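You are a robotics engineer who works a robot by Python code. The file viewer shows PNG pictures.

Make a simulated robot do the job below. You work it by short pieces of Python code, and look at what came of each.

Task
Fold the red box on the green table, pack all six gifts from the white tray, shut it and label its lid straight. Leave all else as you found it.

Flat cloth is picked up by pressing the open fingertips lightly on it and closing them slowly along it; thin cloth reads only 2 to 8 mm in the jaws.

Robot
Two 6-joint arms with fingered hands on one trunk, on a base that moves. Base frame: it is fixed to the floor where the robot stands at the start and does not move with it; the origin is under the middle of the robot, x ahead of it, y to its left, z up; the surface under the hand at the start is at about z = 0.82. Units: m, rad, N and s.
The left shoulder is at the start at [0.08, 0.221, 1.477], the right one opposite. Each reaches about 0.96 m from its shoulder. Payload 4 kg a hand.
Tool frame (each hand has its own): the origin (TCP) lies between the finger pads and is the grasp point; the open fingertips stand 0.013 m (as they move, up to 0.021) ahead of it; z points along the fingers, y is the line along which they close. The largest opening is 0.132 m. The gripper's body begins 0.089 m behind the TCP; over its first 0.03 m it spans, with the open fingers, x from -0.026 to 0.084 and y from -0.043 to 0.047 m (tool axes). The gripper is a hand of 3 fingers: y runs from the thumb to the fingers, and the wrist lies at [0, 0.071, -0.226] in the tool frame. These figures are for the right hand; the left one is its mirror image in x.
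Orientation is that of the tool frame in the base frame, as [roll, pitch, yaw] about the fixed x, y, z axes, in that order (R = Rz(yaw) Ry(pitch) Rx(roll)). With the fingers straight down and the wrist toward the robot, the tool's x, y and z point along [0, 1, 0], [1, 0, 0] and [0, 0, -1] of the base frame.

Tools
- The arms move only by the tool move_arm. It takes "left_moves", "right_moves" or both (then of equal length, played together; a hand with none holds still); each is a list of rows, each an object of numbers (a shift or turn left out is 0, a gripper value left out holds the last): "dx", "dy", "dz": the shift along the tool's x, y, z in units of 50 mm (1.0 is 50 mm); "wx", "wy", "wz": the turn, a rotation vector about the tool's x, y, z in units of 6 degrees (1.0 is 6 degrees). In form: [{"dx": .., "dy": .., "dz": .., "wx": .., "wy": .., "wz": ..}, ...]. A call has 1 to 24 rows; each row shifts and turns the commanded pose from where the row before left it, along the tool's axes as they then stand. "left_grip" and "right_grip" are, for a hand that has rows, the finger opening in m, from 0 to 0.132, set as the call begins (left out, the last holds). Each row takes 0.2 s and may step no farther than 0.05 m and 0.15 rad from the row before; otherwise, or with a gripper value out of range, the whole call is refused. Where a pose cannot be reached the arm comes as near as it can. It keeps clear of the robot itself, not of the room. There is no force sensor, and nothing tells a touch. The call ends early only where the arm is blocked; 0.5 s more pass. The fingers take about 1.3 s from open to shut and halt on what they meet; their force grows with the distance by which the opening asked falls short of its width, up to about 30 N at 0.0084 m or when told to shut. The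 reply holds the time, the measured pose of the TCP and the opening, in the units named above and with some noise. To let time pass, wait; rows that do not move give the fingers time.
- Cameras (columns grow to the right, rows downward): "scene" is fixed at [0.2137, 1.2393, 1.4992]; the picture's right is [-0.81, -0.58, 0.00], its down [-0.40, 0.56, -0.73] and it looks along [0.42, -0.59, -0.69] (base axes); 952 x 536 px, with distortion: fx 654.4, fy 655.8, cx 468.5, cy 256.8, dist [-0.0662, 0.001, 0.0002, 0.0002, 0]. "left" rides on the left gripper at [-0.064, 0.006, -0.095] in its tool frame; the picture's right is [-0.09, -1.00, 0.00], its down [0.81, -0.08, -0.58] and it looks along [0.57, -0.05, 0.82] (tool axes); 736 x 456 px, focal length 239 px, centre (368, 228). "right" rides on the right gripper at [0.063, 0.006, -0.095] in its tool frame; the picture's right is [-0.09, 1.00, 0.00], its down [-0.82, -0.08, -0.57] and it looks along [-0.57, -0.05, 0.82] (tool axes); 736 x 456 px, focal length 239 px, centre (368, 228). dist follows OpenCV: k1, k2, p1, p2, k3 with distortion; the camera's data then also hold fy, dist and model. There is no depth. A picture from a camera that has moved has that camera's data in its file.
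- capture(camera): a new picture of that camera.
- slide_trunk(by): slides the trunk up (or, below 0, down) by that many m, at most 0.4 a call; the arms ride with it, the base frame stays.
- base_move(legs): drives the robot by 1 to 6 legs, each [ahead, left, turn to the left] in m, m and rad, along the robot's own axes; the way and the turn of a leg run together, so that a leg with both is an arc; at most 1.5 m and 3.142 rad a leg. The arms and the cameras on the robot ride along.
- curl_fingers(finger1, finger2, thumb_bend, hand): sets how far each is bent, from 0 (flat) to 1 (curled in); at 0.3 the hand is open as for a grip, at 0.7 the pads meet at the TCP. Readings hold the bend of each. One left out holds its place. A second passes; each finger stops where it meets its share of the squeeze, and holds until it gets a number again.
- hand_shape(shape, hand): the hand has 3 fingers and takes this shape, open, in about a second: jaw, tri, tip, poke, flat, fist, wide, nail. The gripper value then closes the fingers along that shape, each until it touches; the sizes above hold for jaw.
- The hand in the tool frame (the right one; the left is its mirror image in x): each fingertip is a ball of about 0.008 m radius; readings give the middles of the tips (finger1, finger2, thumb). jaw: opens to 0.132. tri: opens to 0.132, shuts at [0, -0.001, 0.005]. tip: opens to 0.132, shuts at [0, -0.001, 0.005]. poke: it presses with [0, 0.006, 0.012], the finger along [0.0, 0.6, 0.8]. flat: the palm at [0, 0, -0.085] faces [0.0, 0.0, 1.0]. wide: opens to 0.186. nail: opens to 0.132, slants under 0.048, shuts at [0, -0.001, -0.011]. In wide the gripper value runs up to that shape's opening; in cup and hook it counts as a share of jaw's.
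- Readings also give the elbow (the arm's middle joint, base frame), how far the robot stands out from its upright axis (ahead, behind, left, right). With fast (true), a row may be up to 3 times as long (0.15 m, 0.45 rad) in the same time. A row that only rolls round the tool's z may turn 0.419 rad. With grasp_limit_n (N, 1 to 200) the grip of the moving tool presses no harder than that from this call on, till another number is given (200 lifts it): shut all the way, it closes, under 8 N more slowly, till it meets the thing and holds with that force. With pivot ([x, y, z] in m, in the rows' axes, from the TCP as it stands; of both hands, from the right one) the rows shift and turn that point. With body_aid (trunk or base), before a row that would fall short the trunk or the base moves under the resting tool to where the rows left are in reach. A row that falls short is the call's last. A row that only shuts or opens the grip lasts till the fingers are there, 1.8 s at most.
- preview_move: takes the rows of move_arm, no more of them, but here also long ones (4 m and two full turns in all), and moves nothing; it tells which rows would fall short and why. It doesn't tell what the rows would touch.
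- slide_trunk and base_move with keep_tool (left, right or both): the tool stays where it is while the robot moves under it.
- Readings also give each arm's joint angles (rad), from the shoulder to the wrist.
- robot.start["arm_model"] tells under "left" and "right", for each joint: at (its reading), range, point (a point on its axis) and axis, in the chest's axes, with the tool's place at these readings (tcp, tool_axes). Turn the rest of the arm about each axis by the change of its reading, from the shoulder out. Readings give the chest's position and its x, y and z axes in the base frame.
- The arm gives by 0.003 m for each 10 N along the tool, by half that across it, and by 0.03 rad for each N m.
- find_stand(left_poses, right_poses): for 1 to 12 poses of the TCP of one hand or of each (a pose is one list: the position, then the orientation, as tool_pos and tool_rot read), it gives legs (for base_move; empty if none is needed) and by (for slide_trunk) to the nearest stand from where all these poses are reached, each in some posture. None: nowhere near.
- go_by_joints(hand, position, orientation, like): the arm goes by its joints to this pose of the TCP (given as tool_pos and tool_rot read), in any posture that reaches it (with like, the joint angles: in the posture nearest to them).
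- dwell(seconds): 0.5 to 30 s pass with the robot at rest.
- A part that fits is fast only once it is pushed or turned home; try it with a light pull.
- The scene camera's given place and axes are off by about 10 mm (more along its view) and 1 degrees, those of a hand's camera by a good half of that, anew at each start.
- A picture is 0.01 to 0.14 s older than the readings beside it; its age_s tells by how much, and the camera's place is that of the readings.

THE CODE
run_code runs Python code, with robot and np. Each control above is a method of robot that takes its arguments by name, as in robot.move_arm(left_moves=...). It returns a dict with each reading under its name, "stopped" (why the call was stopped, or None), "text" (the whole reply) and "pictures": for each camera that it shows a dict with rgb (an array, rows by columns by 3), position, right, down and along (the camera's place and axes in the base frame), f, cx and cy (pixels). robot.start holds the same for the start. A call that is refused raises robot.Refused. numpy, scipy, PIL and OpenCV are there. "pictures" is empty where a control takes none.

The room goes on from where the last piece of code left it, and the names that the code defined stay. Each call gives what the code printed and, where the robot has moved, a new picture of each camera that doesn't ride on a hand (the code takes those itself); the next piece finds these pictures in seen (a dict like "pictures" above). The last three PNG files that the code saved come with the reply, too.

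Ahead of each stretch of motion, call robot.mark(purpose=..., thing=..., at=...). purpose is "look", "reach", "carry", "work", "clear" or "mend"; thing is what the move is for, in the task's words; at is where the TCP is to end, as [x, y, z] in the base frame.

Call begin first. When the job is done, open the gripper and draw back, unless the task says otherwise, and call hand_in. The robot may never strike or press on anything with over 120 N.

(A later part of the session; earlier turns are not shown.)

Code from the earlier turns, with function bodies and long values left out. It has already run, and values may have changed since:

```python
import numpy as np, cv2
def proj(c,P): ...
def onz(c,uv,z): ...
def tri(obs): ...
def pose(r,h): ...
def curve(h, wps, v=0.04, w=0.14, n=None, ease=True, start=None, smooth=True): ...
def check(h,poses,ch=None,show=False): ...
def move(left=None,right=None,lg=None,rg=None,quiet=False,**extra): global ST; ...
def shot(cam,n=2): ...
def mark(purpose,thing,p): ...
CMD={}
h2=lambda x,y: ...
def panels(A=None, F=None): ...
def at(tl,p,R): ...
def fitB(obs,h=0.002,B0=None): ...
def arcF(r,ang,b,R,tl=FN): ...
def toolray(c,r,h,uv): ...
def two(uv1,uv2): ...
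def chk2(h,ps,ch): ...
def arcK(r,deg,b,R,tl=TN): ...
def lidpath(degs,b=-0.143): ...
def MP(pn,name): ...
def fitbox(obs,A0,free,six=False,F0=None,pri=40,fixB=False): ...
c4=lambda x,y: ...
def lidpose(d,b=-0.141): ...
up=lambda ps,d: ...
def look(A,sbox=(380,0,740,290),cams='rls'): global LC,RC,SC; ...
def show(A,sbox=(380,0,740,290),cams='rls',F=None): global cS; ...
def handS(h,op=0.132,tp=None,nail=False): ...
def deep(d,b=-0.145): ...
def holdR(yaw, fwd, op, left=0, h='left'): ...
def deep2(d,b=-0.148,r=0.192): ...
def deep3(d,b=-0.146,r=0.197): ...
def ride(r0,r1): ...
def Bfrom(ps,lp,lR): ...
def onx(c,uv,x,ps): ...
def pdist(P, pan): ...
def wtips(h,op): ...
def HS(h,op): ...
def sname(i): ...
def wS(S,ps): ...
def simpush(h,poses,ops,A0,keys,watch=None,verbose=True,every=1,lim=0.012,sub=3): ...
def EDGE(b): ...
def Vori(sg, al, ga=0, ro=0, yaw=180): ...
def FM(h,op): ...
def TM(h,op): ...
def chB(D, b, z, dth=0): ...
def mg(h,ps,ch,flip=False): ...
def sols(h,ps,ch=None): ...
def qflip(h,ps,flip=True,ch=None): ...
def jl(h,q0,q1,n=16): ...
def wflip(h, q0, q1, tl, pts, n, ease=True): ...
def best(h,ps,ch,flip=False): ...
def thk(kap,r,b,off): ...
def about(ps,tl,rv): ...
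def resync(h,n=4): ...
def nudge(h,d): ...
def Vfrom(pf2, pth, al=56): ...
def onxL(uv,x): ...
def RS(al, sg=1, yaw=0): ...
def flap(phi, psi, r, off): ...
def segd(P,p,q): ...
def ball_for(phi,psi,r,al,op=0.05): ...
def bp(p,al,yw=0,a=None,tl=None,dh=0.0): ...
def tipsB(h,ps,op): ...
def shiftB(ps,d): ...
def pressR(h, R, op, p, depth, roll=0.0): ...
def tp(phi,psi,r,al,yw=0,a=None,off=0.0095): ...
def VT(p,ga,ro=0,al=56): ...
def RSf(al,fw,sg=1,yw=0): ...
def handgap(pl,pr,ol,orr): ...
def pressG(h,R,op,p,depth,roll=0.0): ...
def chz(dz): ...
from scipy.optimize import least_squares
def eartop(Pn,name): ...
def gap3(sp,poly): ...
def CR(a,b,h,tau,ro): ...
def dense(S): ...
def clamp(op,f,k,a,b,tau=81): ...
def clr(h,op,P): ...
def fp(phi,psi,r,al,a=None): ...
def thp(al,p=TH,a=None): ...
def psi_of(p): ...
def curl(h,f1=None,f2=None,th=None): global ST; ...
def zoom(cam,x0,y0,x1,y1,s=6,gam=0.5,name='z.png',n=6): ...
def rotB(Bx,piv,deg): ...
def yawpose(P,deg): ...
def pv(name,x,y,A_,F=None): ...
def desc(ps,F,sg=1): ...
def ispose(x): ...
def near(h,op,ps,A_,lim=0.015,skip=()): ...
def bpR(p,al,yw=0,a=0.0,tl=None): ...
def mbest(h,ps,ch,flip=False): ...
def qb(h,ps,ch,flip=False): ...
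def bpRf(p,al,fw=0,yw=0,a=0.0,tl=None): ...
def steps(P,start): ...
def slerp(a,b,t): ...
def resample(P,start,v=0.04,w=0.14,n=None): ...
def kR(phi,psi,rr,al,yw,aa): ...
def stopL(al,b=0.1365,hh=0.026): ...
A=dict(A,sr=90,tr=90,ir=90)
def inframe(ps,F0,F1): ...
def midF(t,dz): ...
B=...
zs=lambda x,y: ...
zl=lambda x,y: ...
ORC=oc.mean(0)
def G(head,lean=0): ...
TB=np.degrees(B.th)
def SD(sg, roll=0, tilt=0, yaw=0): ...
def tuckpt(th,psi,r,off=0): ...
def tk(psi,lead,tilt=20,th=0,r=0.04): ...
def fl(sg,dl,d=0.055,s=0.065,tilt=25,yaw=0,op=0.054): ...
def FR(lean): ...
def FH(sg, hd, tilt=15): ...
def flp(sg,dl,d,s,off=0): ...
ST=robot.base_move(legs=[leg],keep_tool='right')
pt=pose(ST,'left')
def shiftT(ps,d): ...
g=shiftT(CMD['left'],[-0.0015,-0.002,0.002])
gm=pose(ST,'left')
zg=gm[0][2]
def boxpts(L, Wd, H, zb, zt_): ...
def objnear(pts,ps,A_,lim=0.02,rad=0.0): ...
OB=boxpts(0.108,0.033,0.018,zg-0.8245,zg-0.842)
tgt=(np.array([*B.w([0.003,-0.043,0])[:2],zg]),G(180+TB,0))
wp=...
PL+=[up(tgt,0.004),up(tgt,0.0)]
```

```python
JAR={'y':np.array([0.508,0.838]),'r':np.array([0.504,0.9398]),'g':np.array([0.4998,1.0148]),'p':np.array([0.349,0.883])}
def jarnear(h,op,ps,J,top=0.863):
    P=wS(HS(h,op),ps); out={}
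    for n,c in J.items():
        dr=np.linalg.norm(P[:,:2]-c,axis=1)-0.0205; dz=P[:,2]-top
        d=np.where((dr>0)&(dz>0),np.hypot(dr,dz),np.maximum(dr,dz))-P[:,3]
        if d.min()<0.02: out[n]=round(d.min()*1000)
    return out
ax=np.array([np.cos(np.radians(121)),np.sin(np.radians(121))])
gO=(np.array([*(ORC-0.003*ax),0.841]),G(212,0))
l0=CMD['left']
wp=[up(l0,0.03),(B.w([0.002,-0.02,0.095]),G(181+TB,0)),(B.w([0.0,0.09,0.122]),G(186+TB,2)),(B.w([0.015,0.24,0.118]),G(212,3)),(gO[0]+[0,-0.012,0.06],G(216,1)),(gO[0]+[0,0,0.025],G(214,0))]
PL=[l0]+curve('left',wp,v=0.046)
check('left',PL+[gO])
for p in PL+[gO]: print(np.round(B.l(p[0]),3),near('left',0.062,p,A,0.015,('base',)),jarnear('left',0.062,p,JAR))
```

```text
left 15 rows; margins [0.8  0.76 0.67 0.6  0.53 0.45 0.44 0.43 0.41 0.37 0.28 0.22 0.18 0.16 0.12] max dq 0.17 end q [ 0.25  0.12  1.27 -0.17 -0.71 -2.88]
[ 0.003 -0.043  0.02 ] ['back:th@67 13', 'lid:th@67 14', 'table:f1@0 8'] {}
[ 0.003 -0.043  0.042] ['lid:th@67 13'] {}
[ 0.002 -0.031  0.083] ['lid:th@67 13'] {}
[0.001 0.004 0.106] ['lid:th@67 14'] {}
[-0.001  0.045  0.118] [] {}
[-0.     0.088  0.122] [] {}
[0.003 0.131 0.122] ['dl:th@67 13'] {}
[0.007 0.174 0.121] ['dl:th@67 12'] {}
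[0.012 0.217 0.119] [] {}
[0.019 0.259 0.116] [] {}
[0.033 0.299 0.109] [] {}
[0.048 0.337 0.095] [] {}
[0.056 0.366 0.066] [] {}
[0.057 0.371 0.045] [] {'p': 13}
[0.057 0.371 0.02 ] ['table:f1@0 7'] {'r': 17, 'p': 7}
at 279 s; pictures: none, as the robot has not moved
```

```python
mark('reach','orange gift box',gO[0])
r=move(left=PL,lg=0.062)
look(A,(480,0,860,380),'rl')
```

```text
left tcp [0.0561 0.3712 0.0471] err [-0.6  0.5  2.3] [-0.1  0.  -0.2] open 0.0601 wide q [ 0.24  0.09  1.38 -0.19 -0.79 -2.84]
   tips [[0.0165, 0.365, 0.0428], [0.0267, 0.3428, 0.0419], [0.0915, 0.3883, 0.0426]]
right tcp [-0.049  -0.246   0.1948] err [-1.1 -1.5 -0.7] [ 0.1 -0.   0.1] open 0.0505 wide q [ 0.35 -0.09  2.01 -0.06 -1.82 -1.78]
   tips [[-0.058, -0.2142, 0.2091], [-0.0341, -0.2181, 0.2109], [-0.0501, -0.2714, 0.1718]]
t 283.4 stopped None chest z 1.535
at 283 s; pictures: scene, r.png, l.png
```

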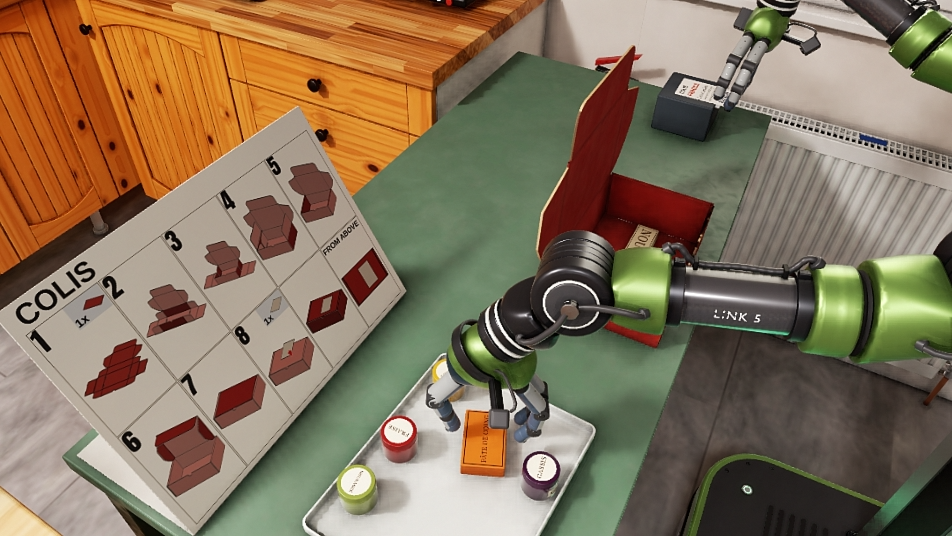

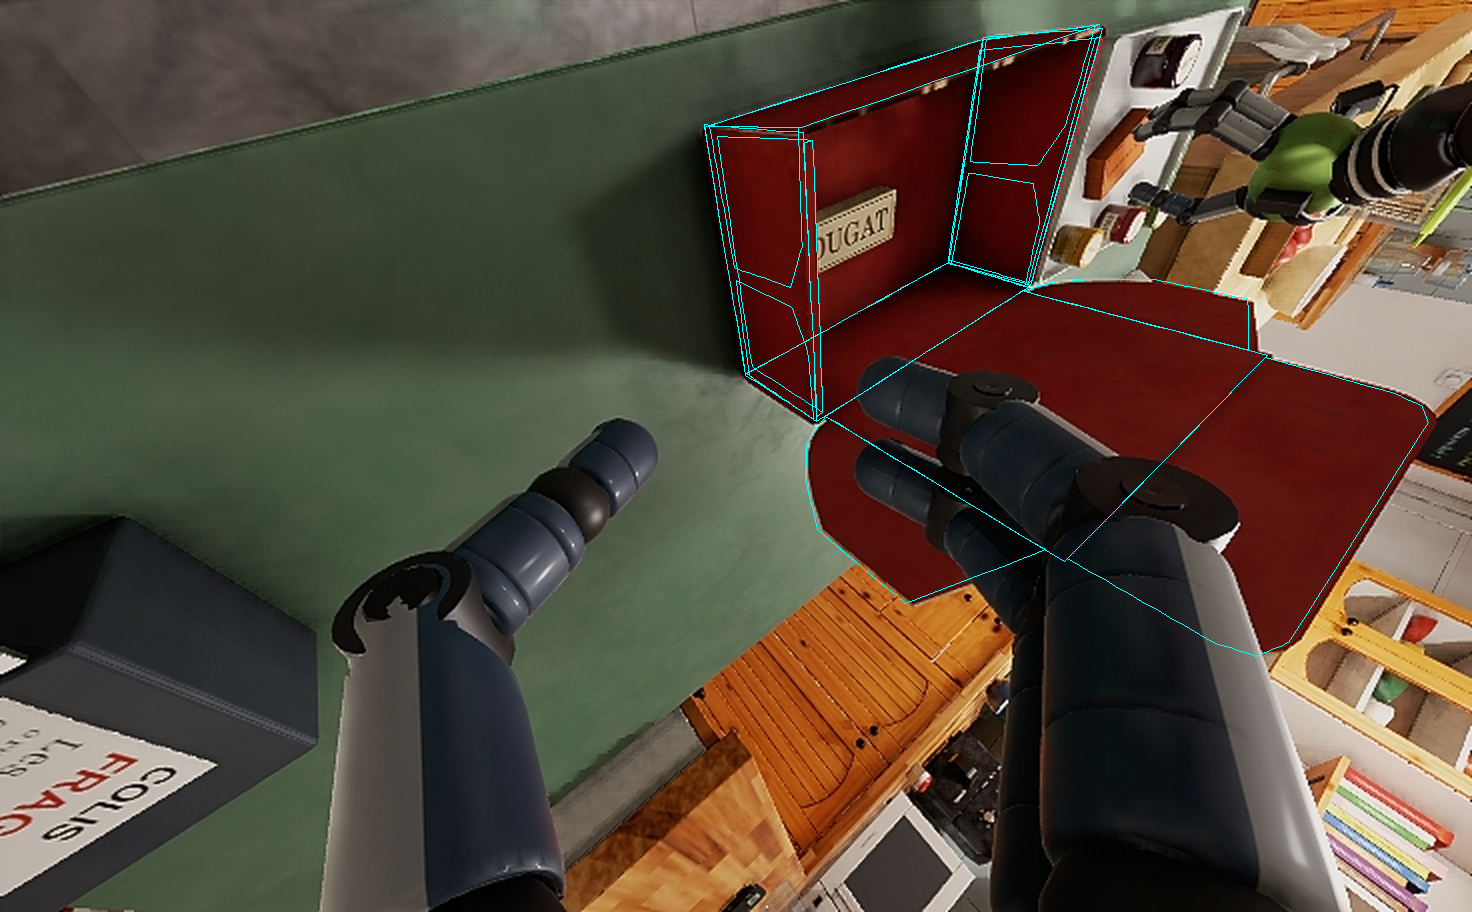

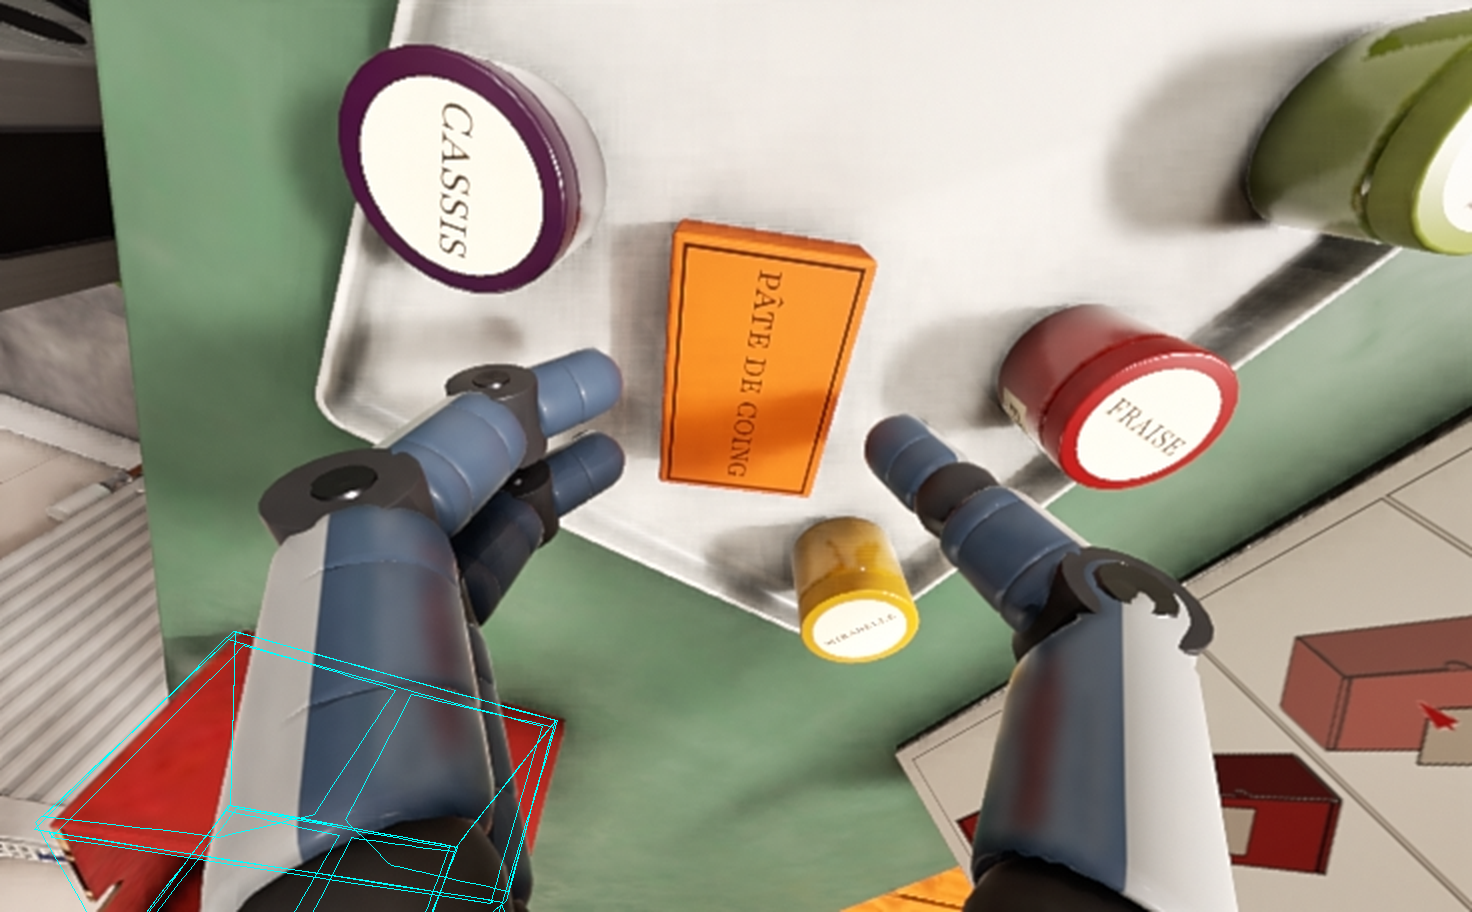

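```python
pt=pose(ST,'left')
c=np.array([onz(LC,h2(*p),0.8445) for p in [(673,235),(877,262),(809,497),(659,481)]]); dv=(c[0]+c[1]-c[2]-c[3])/2
print(c.mean(0),np.degrees(np.arctan2(dv[1],dv[0])),np.linalg.norm(dv),np.linalg.norm(c[0]-c[1]),np.linalg.norm(c[2]-c[3]),'in tool',pt[1].T@(c.mean(0)-pt[0]), ORC)
def lidfit(cam,uv,z=0.8625,win=70,thr=200):
    # white lid disc: back-project its pixels and take the centre
    im=cam['rgb'].astype(float); u,v=int(uv[0]),int(uv[1])
    m=(im.min(2)>thr).astype(np.uint8)
    import cv2
    m=cv2.morphologyEx(m,cv2.MORPH_OPEN,np.ones((2,2),np.uint8))
    n,lab=cv2.connectedComponents(m); sub=lab[max(v-8,0):v+9,max(u-8,0):u+9]; k=np.bincount(sub[sub>0]).argmax()
    cs,_=cv2.findContours((lab==k).astype(np.uint8),cv2.RETR_EXTERNAL,cv2.CHAIN_APPROX_NONE); c=cv2.convexHull(max(cs,key=len))[:,0,:].astype(float)
    P=np.array([onz(cam,p,z)[:2] for p in c])
    f=least_squares(lambda x:np.linalg.norm(P-x[:2],axis=1)-x[2],[*P.mean(0),0.016],loss='soft_l1',f_scale=0.0005)
    return np.round(f.x,4),round(float(np.abs(f.fun).max()),4)
for z in (0.860,0.8625,0.865):
    print(z,[lidfit(LC,h2(*p),z) for p in [(420,170),(1150,400),(858,615)]])
    print('  scene',[lidfit(SC,np.array(p),z,thr=205) for p in [(541,467),(399,430)]])
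```

```text
[0.4265 0.8809 0.8445] 121.0729971444866 0.07348472596049903 0.049044296055072885 0.049026719584833706 in tool [-0.0028 -0.002   0.0238] [0.4255 0.8796]
0.86 [(array([0.349 , 0.8833, 0.0165]), 0.0001), (array([0.5089, 0.9417, 0.0166]), 0.0001), (array([0.5144, 0.8365, 0.0163]), 0.0002)]
  scene [(array([0.3487, 0.8826, 0.0152]), 0.007), (array([0.5033, 0.9387, 0.0156]), 0.0003)]
0.8625 [(array([0.3498, 0.8843, 0.0161]), 0.0001), (array([0.506 , 0.9413, 0.0162]), 0.0001), (array([0.5113, 0.8386, 0.0159]), 0.0002)]
  scene [(array([0.3482, 0.884 , 0.0151]), 0.0069), (array([0.5022, 0.9398, 0.0156]), 0.0003)]
0.865 [(array([0.3507, 0.8853, 0.0158]), 0.0001), (array([0.503 , 0.9409, 0.0158]), 0.0001), (array([0.5083, 0.8407, 0.0156]), 0.0002)]
  scene [(array([0.3477, 0.8854, 0.0151]), 0.0069), (array([0.501 , 0.941 , 0.0155]), 0.0003)]
at 283 s; pictures: none, as the robot has not moved
```

```python
JAR={'y':np.array([0.5095,0.8392]),'r':np.array([0.5043,0.9408]),'g':np.array([0.5003,1.0155]),'p':np.array([0.3498,0.8843])}
ORC=np.array([0.4263,0.8806])
gO=(np.array([*(ORC-0.002*ax),0.8395]),G(211.5,0))
mark('reach','orange gift box',gO[0])
r=move(left=[slerp(CMD['left'],gO,t) for t in (0.5,0.88,1.0)],quiet=True)
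r=move(left=[gO],lg=0.041)
gm=pose(ST,'left'); zg=gm[0][2]
LC=shot('left'); show(None,None,'l')
OB=boxpts(0.074,0.049,0.02,zg-0.8245,zg-0.8445)
tgt=(np.array([*B.w([0.002,0.057,0])[:2],zg-0.0005]),G(180+TB,0))
wp=[(gO[0]+[0,0,0.03],G(213,0)),(np.array([0.415,0.83,0.925]),G(213,2)),(B.w([0.008,0.21,0.128]),G(203,3)),(B.w([0.0,0.10,0.122]),G(183+TB,1)),(B.w([0.002,0.058,0.085]),G(180+TB,0)),up(tgt,0.014)]
PL=curve('left',wp,v=0.044)+[up(tgt,0.004),tgt]
check('left',PL); print(len(PL))
for p in PL: print(np.round(B.l(p[0]),3),objnear(OB,p,A),near('left',0.049,p,A,0.015,('base',)),jarnear('left',0.049,p,JAR))
```

```text
left tcp [0.0582 0.3728 0.0197] err [1.  0.4 1.4] [-0.1  0.2 -0.1] open 0.0464 wide q [ 0.25  0.12  1.27 -0.16 -0.7  -2.89]
   tips [[0.0253, 0.372, 0.014], [0.0351, 0.3498, 0.0148], [0.0851, 0.3846, 0.0167]]
right tcp [-0.0488 -0.2459  0.1948] err [-0.9 -1.4 -0.7] [ 0.1 -0.   0.1] open 0.0505 wide q [ 0.35 -0.09  2.01 -0.06 -1.82 -1.78]
   tips [[-0.0578, -0.2141, 0.2091], [-0.0339, -0.218, 0.2109], [-0.0499, -0.2713, 0.1718]]
t 286.2 stopped None chest z 1.535
left 14 rows; margins [0.12 0.13 0.19 0.21 0.24 0.29 0.32 0.35 0.37 0.44 0.49 0.53 0.54 0.55] max dq 0.16 end q [-0.5   0.03  1.37 -0.43 -0.82 -2.45]
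14
[0.057 0.372 0.039] ([], np.float64(0.844)) [] {'p': 13}
[0.052 0.36  0.076] ([], np.float64(0.881)) [] {}
[0.04  0.33  0.102] ([], np.float64(0.905)) [] {}
[0.028 0.293 0.115] ([], np.float64(0.919)) [] {}
[0.017 0.255 0.124] ([], np.float64(0.927)) [] {}
[0.009 0.215 0.128] ([], np.float64(0.931)) [] {}
[0.004 0.174 0.127] ([], np.float64(0.931)) [] {}
[0.001 0.133 0.125] ([], np.float64(0.929)) [] {}
[-0.     0.092  0.12 ] (['tl 19'], np.float64(0.924)) [] {}
[0.002 0.061 0.094] (['tl 19', 'il 16'], np.float64(0.899)) [] {}
[0.002 0.057 0.054] (['il 20'], np.float64(0.859)) [] {}
[0.002 0.057 0.033] (['il 20'], np.float64(0.838)) [] {}
[0.002 0.057 0.023] (['il 20'], np.float64(0.828)) ['table:f1@0 11'] {}
[0.002 0.057 0.019] (['il 20'], np.float64(0.824)) ['table:f1@0 7'] {}
at 286 s; pictures: scene, l.png
```

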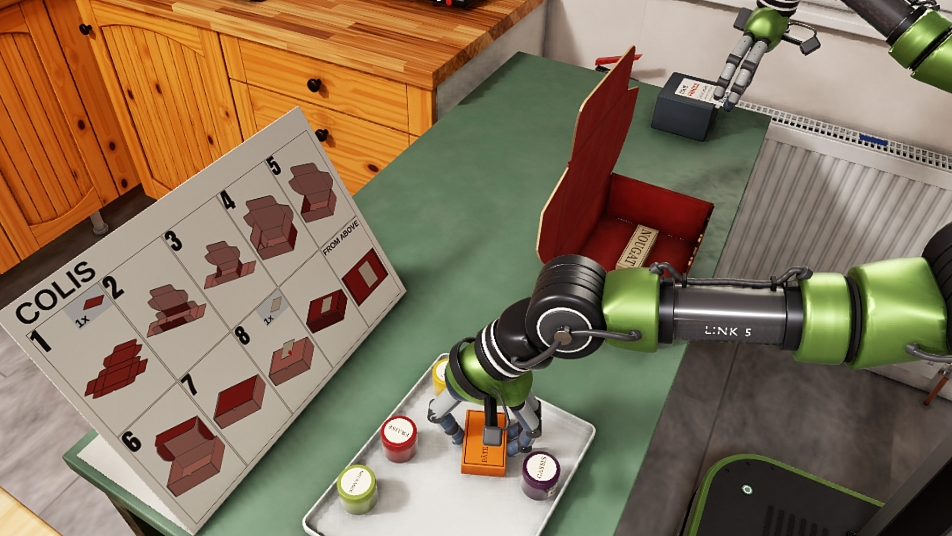

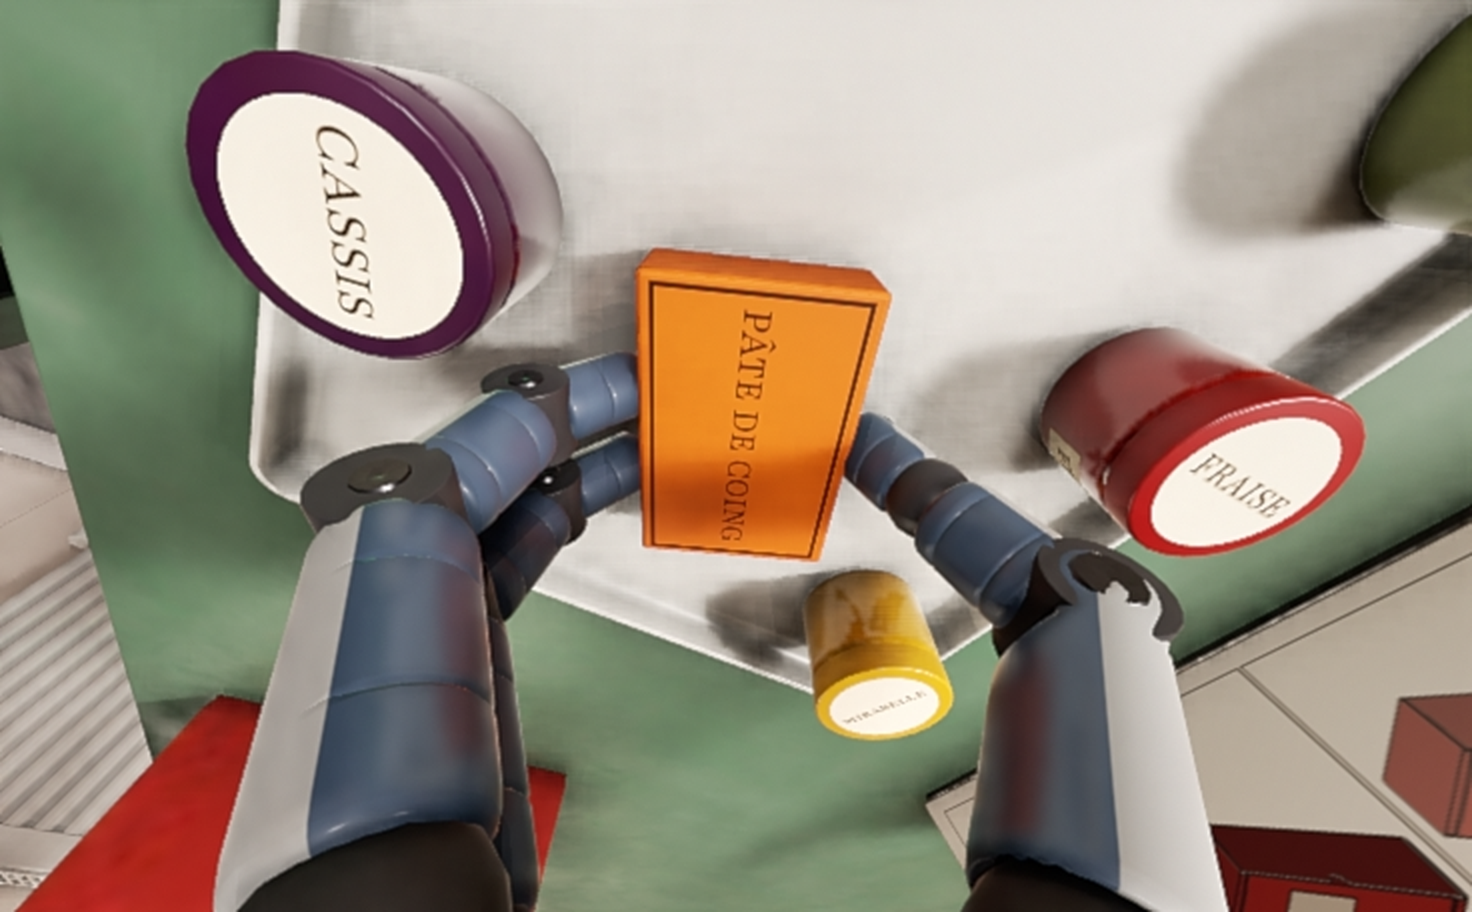

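```python
mark('carry','orange gift box',tgt[0])
r=move(left=PL)
print(ST['left_tool_pos'][2]-zg)
look(A,(480,0,860,380),'l')
```

```text
left tcp [0.001  0.0558 0.0212] err [-1.  -1.2  2. ] [-0.   0.3  0.1] open 0.0461 wide q [-0.51  0.03  1.38 -0.43 -0.82 -2.44]
   tips [[-0.0294, 0.0685, 0.0155], [-0.0294, 0.0446, 0.0166], [0.0321, 0.0562, 0.0192]]
right tcp [-0.0489 -0.2465  0.1946] err [-1.  -2.  -0.9] [ 0.1 -0.   0. ] open 0.0505 wide q [ 0.35 -0.09  2.01 -0.06 -1.82 -1.78]
   tips [[-0.0578, -0.2147, 0.2089], [-0.034, -0.2186, 0.2107], [-0.05, -0.2719, 0.1716]]
t 289.6 stopped None chest z 1.534
0.0015000000000000568
at 290 s; pictures: scene, l.png
```

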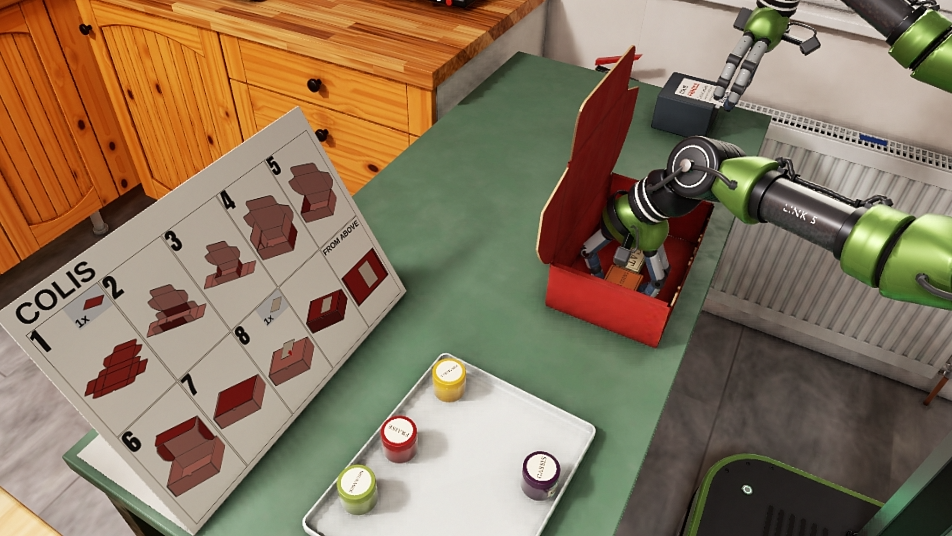

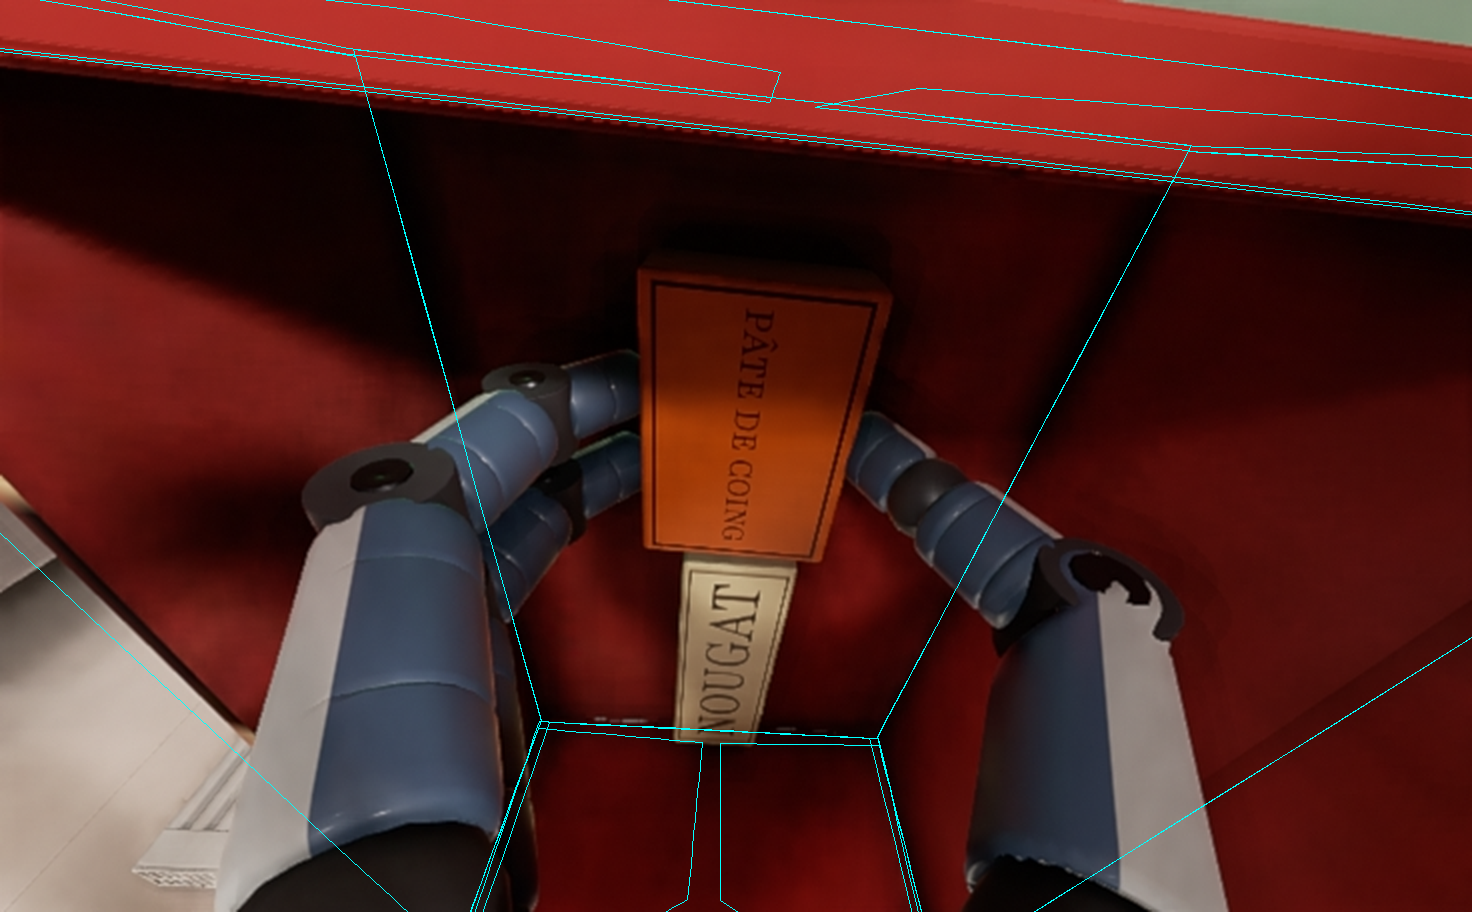

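```python
ang=np.linspace(0,2*np.pi,12,endpoint=False)
def jarpts(gp,c):
    W_=np.array([[c[0]+0.0205*np.cos(t),c[1]+0.0205*np.sin(t),z] for t in ang for z in (0.8245,0.8635)]); return (W_-gp[0])@gp[1]
def jgrasp(c,hd,ln,z=0.8455):
    R=G(hd,ln); return (np.array([c[0],c[1],z])-R@np.array([0,0.0008,0.0045]),R)
def jplace(a,b,ln,z=0.8450): return jgrasp(B.w([a,b,0])[:2],270+TB,ln,z)
def BG(a,b,h,hd,ln): return (B.w([a,b,h]),G(hd+TB,ln))
def report(PL,op,OB=None,J=None):
    check('left',PL)
    for p in PL:
        o=objnear(OB,p,A,0.012) if OB is not None else ''
        nn=[x for x in near('left',op,p,A,0.012,('base',)) if not x.startswith('table')]; jj=jarnear('left',op,p,J or {})
        print(np.round(B.l(p[0]),3),o,nn,jj)
    print('gap',round(min(handgap(p,CMD['right'],op,0.05) for p in PL),3),clr('left',op,PL)['board'])
l0=up(CMD['left'],-0.0015)
gG=jgrasp(JAR['g'],277,15); print(B.l(gG[0]))
wp=[up(l0,0.035),BG(0.0,0.075,0.105,184,1),BG(0.0,0.16,0.122,200,5),BG(0.03,0.29,0.118,232,10),BG(0.10,0.44,0.10,262,14),up(gG,0.04),up(gG,0.012)]
PL=[l0]+curve('left',wp,v=0.046,start=l0)+[gG]
report(PL,0.06,None,JAR)
```

```text
[0.1458 0.4995 0.0286]
left 18 rows; margins [0.55 0.51 0.48 0.5  0.52 0.56 0.62 0.7  0.78 0.81 0.87 0.88 0.88 0.89 0.95 0.84 0.71 0.62] max dq 0.27 end q [ 0.36  0.54  0.66 -0.78 -0.84 -1.42]
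[0.002 0.057 0.018]  [] {}
[0.002 0.057 0.04 ]  [] {}
[0.001 0.063 0.083]  [] {}
[-0.001  0.087  0.111]  [] {}
[-0.002  0.128  0.12 ]  [] {}
[0.001 0.168 0.122]  [] {}
[0.007 0.2   0.122]  [] {}
[0.013 0.229 0.121]  [] {}
[0.021 0.258 0.119]  [] {}
[0.03  0.291 0.118]  [] {}
[0.043 0.327 0.116]  [] {}
[0.06  0.367 0.112]  [] {}
[0.08  0.405 0.107]  [] {}
[0.101 0.442 0.1  ]  [] {}
[0.127 0.477 0.089]  [] {}
[0.146 0.499 0.063]  [] {'r': 14, 'g': 14}
[0.146 0.499 0.041]  [] {'r': 5, 'g': 10}
[0.146 0.499 0.029]  [] {'r': 1, 'g': 10}
gap 0.219 0.11
at 290 s; pictures: none, as the robot has not moved
```

```python
gG=jgrasp(JAR['g'],235,15)
wp=[up(l0,0.035),BG(0.0,0.075,0.105,183,1),BG(0.0,0.16,0.122,194,4),BG(0.03,0.29,0.118,212,9),BG(0.10,0.45,0.10,226,14),up(gG,0.04),up(gG,0.012)]
PL=[l0]+curve('left',wp,v=0.046,start=l0)+[gG]
report(PL,0.059,None,JAR)
ok=check('left',PL)>0.1 and all(min(jarnear('left',0.059,p,JAR).values(),default=99)>4 for p in PL)
if ok:
    mark('reach','green jar',gG[0])
    r=move(left=PL,lg=0.059)
    LC=shot('left'); show(None,None,'l')
```

```text
left 16 rows; margins [0.55 0.51 0.47 0.45 0.43 0.41 0.4  0.39 0.36 0.33 0.31 0.32 0.31 0.32 0.32 0.33] max dq 0.28 end q [ 0.49  0.52  0.69 -0.05 -0.47 -2.67]
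[0.002 0.057 0.018]  [] {}
[0.002 0.057 0.041]  [] {}
[0.001 0.064 0.086]  [] {}
[-0.001  0.096  0.113]  [] {}
[-0.002  0.141  0.121]  [] {}
[0.004 0.186 0.122]  [] {}
[0.014 0.231 0.121]  [] {}
[0.026 0.275 0.119]  [] {}
[0.039 0.319 0.116]  [] {}
[0.055 0.362 0.113]  [] {}
[0.074 0.403 0.108]  [] {}
[0.096 0.443 0.102]  [] {}
[0.123 0.478 0.091]  [] {}
[0.147 0.5   0.064]  [] {'g': 14}
[0.147 0.5   0.041]  [] {'r': 13, 'g': 9}
[0.147 0.5   0.029]  [] {'r': 12, 'g': 9}
gap 0.219 0.09
left 16 rows; margins [0.55 0.51 0.47 0.45 0.43 0.41 0.4  0.39 0.36 0.33 0.31 0.32 0.31 0.32 0.32 0.33] max dq 0.28 end q [ 0.49  0.52  0.69 -0.05 -0.47 -2.67]
left tcp [0.1454 0.4985 0.0301] err [-1.2 -1.6  1.5] [-0.2 -0.1 -0. ] open 0.0586 wide q [ 0.48  0.5   0.72 -0.05 -0.48 -2.67]
   tips [[0.1134, 0.4777, 0.022], [0.1301, 0.4625, 0.0287], [0.1724, 0.5268, 0.0259]]
right tcp [-0.0489 -0.2455  0.195 ] err [-1.  -1.  -0.5] [ 0.1 -0.   0.1] open 0.0505 wide q [ 0.35 -0.09  2.01 -0.06 -1.82 -1.78]
   tips [[-0.0579, -0.2137, 0.2093], [-0.0341, -0.2175, 0.2111], [-0.05, -0.2709, 0.172]]
t 293.9 stopped None chest z 1.5353
at 294 s; pictures: scene, l.png
```

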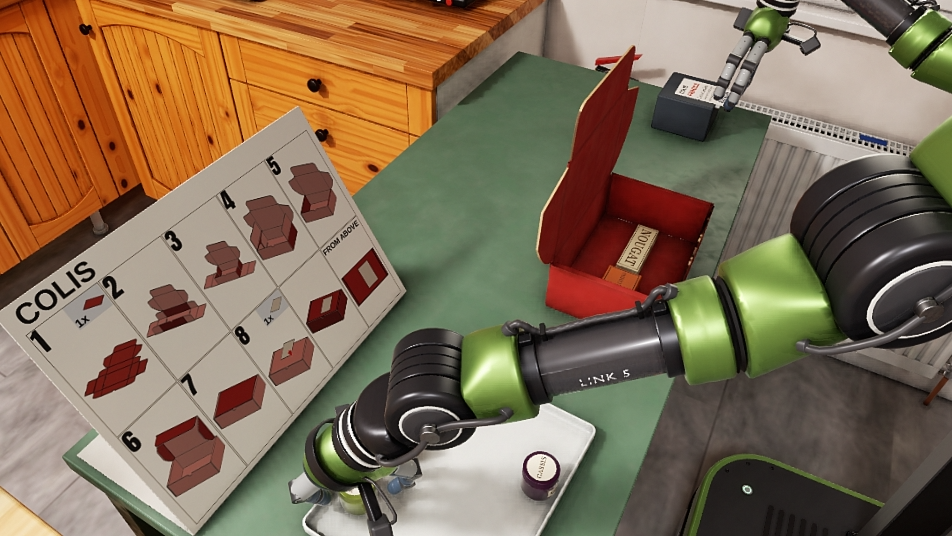

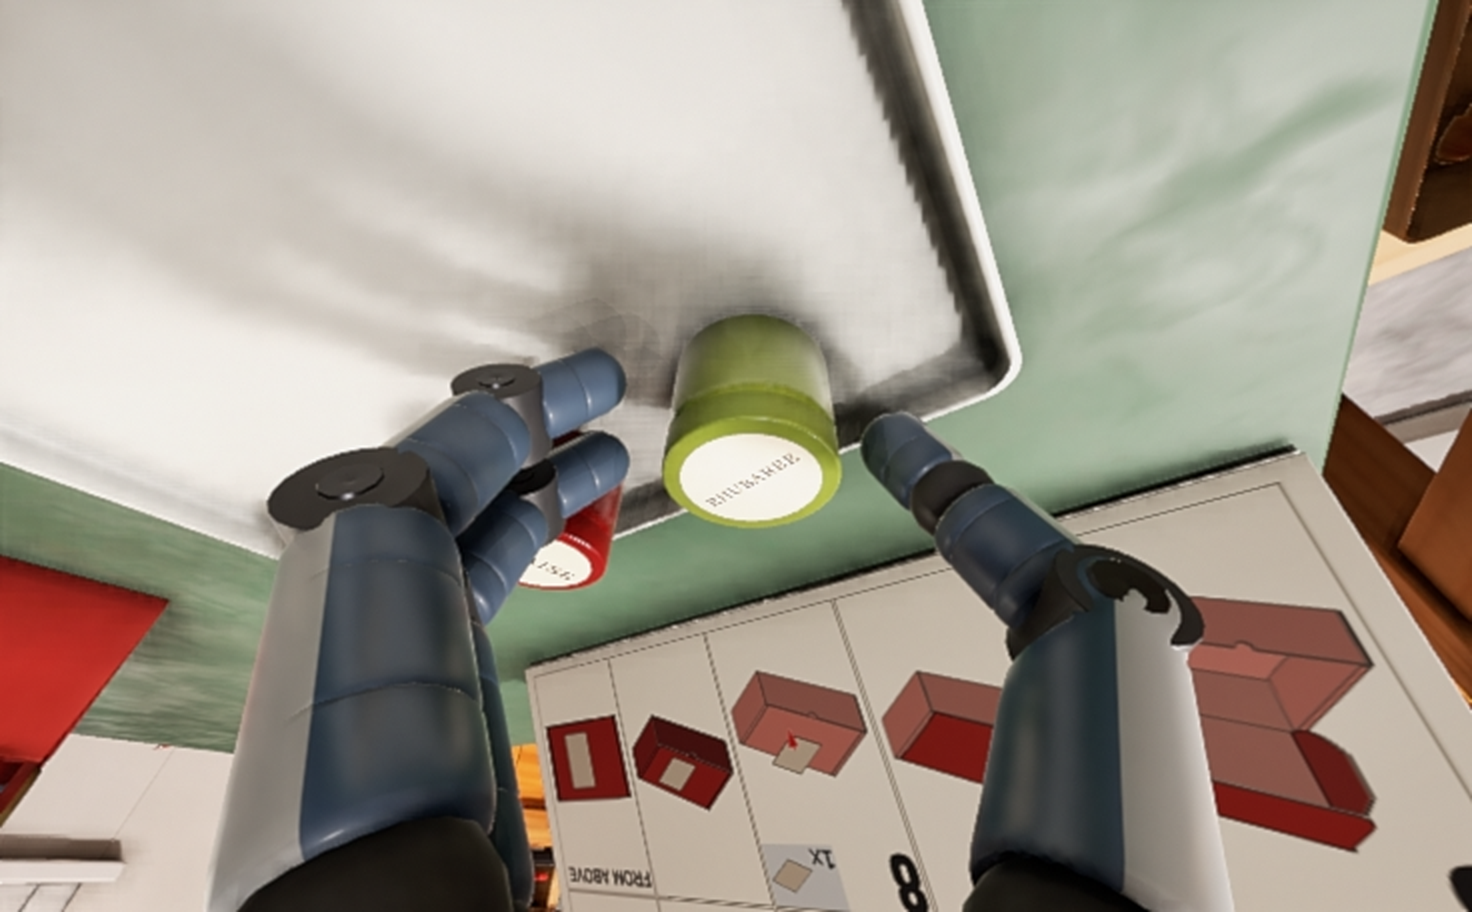

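```python
zoom('left',250,320,450,450,8,0.9,'z1.png',n=8)
def jarC(guess,thr=200):
    uv=proj(LC,np.array([[guess[0],guess[1],0.8635]]))[0]
    return lidfit(LC,uv+np.array([0,0]),0.8635,thr=thr)
def graspjar(nm,hd,ln,thing):
    global LC,ST
    LC=shot('left'); f,e=jarC(JAR[nm]); print('fit',f,e,'guess',JAR[nm])
    c=f[:2] if (e<0.001 and abs(f[2]-0.016)<0.001 and np.linalg.norm(f[:2]-JAR[nm])<0.007) else JAR[nm]
    want=jgrasp(c,hd,ln); m=pose(ST,'left'); d=want[0]-m[0]; print('off',np.round(d*1000,1))
    g=(CMD['left'][0]+d*(0.8 if np.linalg.norm(d)>0.002 else 0),CMD['left'][1])
    mark('reach',thing,g[0]); move(left=[g,g,g] if np.linalg.norm(d)>0.002 else [g],lg=0.029)
    return c
c=graspjar('g',235,15,'green jar')
gm=pose(ST,'left'); LC=shot('left'); f,e=jarC(c); print(f,e); show(None,None,'l')
```

```text
fit [0.5001 1.0169 0.0156] 0.0001 guess [0.5003 1.0155]
off [ 0.8  3.1 -1.5]
left tcp [0.1478 0.5025 0.0284] err [0.3 0.  0.9] [-0.2 -0.1 -0. ] open 0.0349 wide q [ 0.49  0.52  0.69 -0.05 -0.47 -2.68]
   tips [[0.1225, 0.4903, 0.0205], [0.141, 0.4757, 0.0262], [0.1645, 0.5203, 0.0259]]
right tcp [-0.0476 -0.2445  0.1948] err [ 0.3 -0.  -0.7] [ 0.1 -0.   0.1] open 0.0505 wide q [ 0.35 -0.09  2.01 -0.06 -1.82 -1.78]
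   tips [[-0.0566, -0.2128, 0.2091], [-0.0328, -0.2166, 0.2109], [-0.0487, -0.27, 0.1718]]
t 295.0 stopped None chest z 1.5353
[0.4979 1.0164 0.0159] 0.0006
at 295 s; pictures: scene, z1.png, l.png
```

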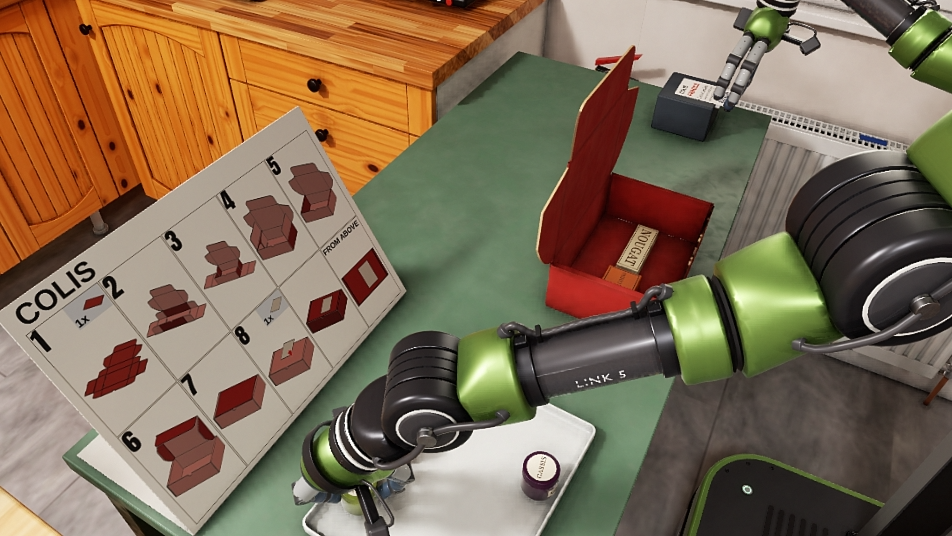

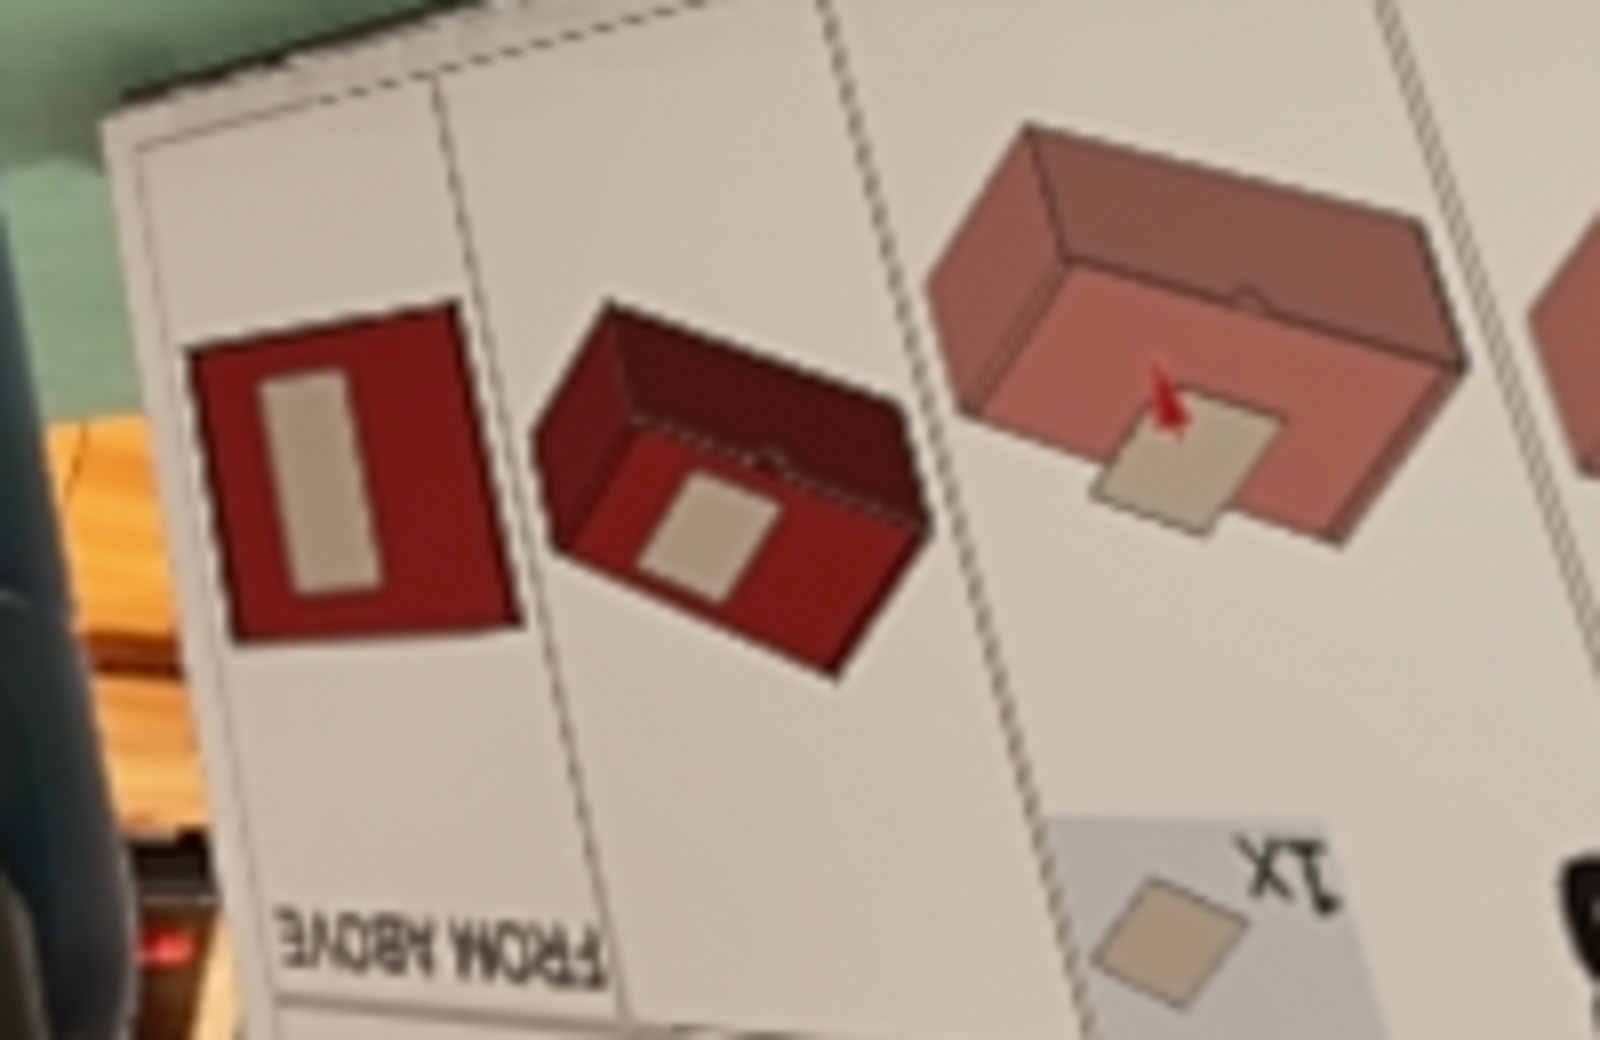

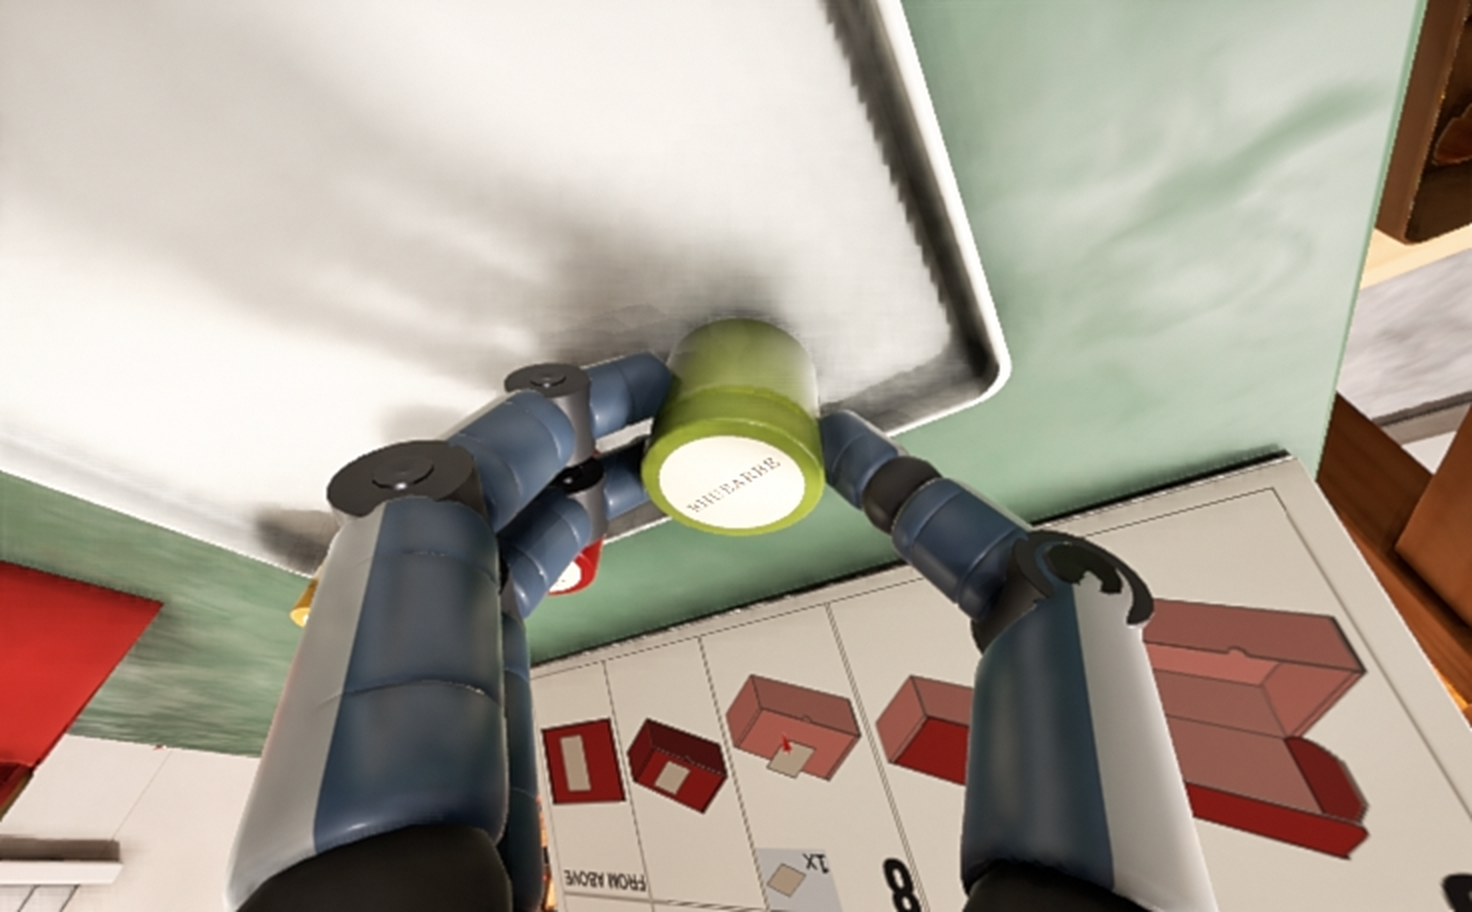

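```python
import cv2
Hm=cv2.getPerspectiveTransform(np.float32([(184,347),(460,298),(526,629),(234,646)]),np.float32([(-0.0825,-0.1265),(-0.0825,0.1265),(0.0825,0.1265),(0.0825,-0.1265)]))
lb=cv2.perspectiveTransform(np.float32([[(256,382),(347,367),(383,586),(295,596)]]),Hm)[0]; print('label in board picture',np.round(lb,4),lb.mean(0))
def carryjar(a,b,ln,via):
    gm=pose(ST,'left'); cc=gm[0]+gm[1]@np.array([0,0.0008,0.0045]); OB=jarpts(gm,cc[:2])
    tgt=jplace(a,b,ln,cc[2]-0.0015)
    wp=[up(CMD['left'],0.03)]+via+[up(tgt,0.016)]
    PL=curve('left',wp,v=0.046)+[up(tgt,0.004),tgt]
    return PL,OB,tgt
PL,OB,tgt=carryjar(0.051,-0.045,15,[BG(0.115,0.46,0.10,232,15),BG(0.04,0.30,0.128,248,15),BG(0.022,0.14,0.134,264,15),BG(0.03,0.02,0.122,270,15),BG(0.046,-0.038,0.082,270,15)])
report(PL,0.036,OB,{k:JAR[k] for k in 'ryp'})
```

```text
label in board picture [[-0.0568 -0.0631]
 [-0.0571  0.0213]
 [ 0.0568  0.0174]
 [ 0.0585 -0.0616]] [ 0.0003 -0.0215]
left 18 rows; margins [0.32 0.41 0.53 0.69 0.85 0.84 0.75 0.62 0.48 0.35 0.25 0.19 0.16 0.2  0.33 0.41 0.45 0.47] max dq 0.30 end q [-0.74  0.56  0.6  -0.66 -1.53 -0.6 ]
[0.148 0.502 0.05 ] ([], np.float64(0.846)) [] {}
[0.133 0.484 0.086] ([], np.float64(0.882)) [] {}
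[0.109 0.45  0.103] ([], np.float64(0.899)) [] {}
[0.086 0.413 0.114] ([], np.float64(0.91)) [] {}
[0.064 0.374 0.121] ([], np.float64(0.917)) [] {}
[0.047 0.332 0.126] ([], np.float64(0.922)) [] {}
[0.038 0.288 0.129] ([], np.float64(0.925)) [] {}
[0.033 0.243 0.131] ([], np.float64(0.927)) [] {}
[0.028 0.198 0.133] ([], np.float64(0.929)) [] {}
[0.023 0.153 0.134] ([], np.float64(0.93)) [] {}
[0.021 0.108 0.133] ([], np.float64(0.929)) [] {}
[0.024 0.063 0.129] ([], np.float64(0.925)) [] {}
[0.03  0.019 0.122] ([], np.float64(0.918)) [] {}
[ 0.04  -0.021  0.103] ([], np.float64(0.899)) [] {}
[ 0.048 -0.042  0.065] ([], np.float64(0.861)) [] {}
[ 0.05  -0.044  0.043] (['back 10'], np.float64(0.839)) ['back:f2@0 12'] {}
[ 0.05  -0.044  0.031] (['back 10'], np.float64(0.827)) ['back:f2@0 11'] {}
[ 0.05  -0.044  0.027] (['back 10'], np.float64(0.823)) ['back:f2@0 11'] {}
gap 0.054 0.094
at 295 s; pictures: none, as the robot has not moved
```

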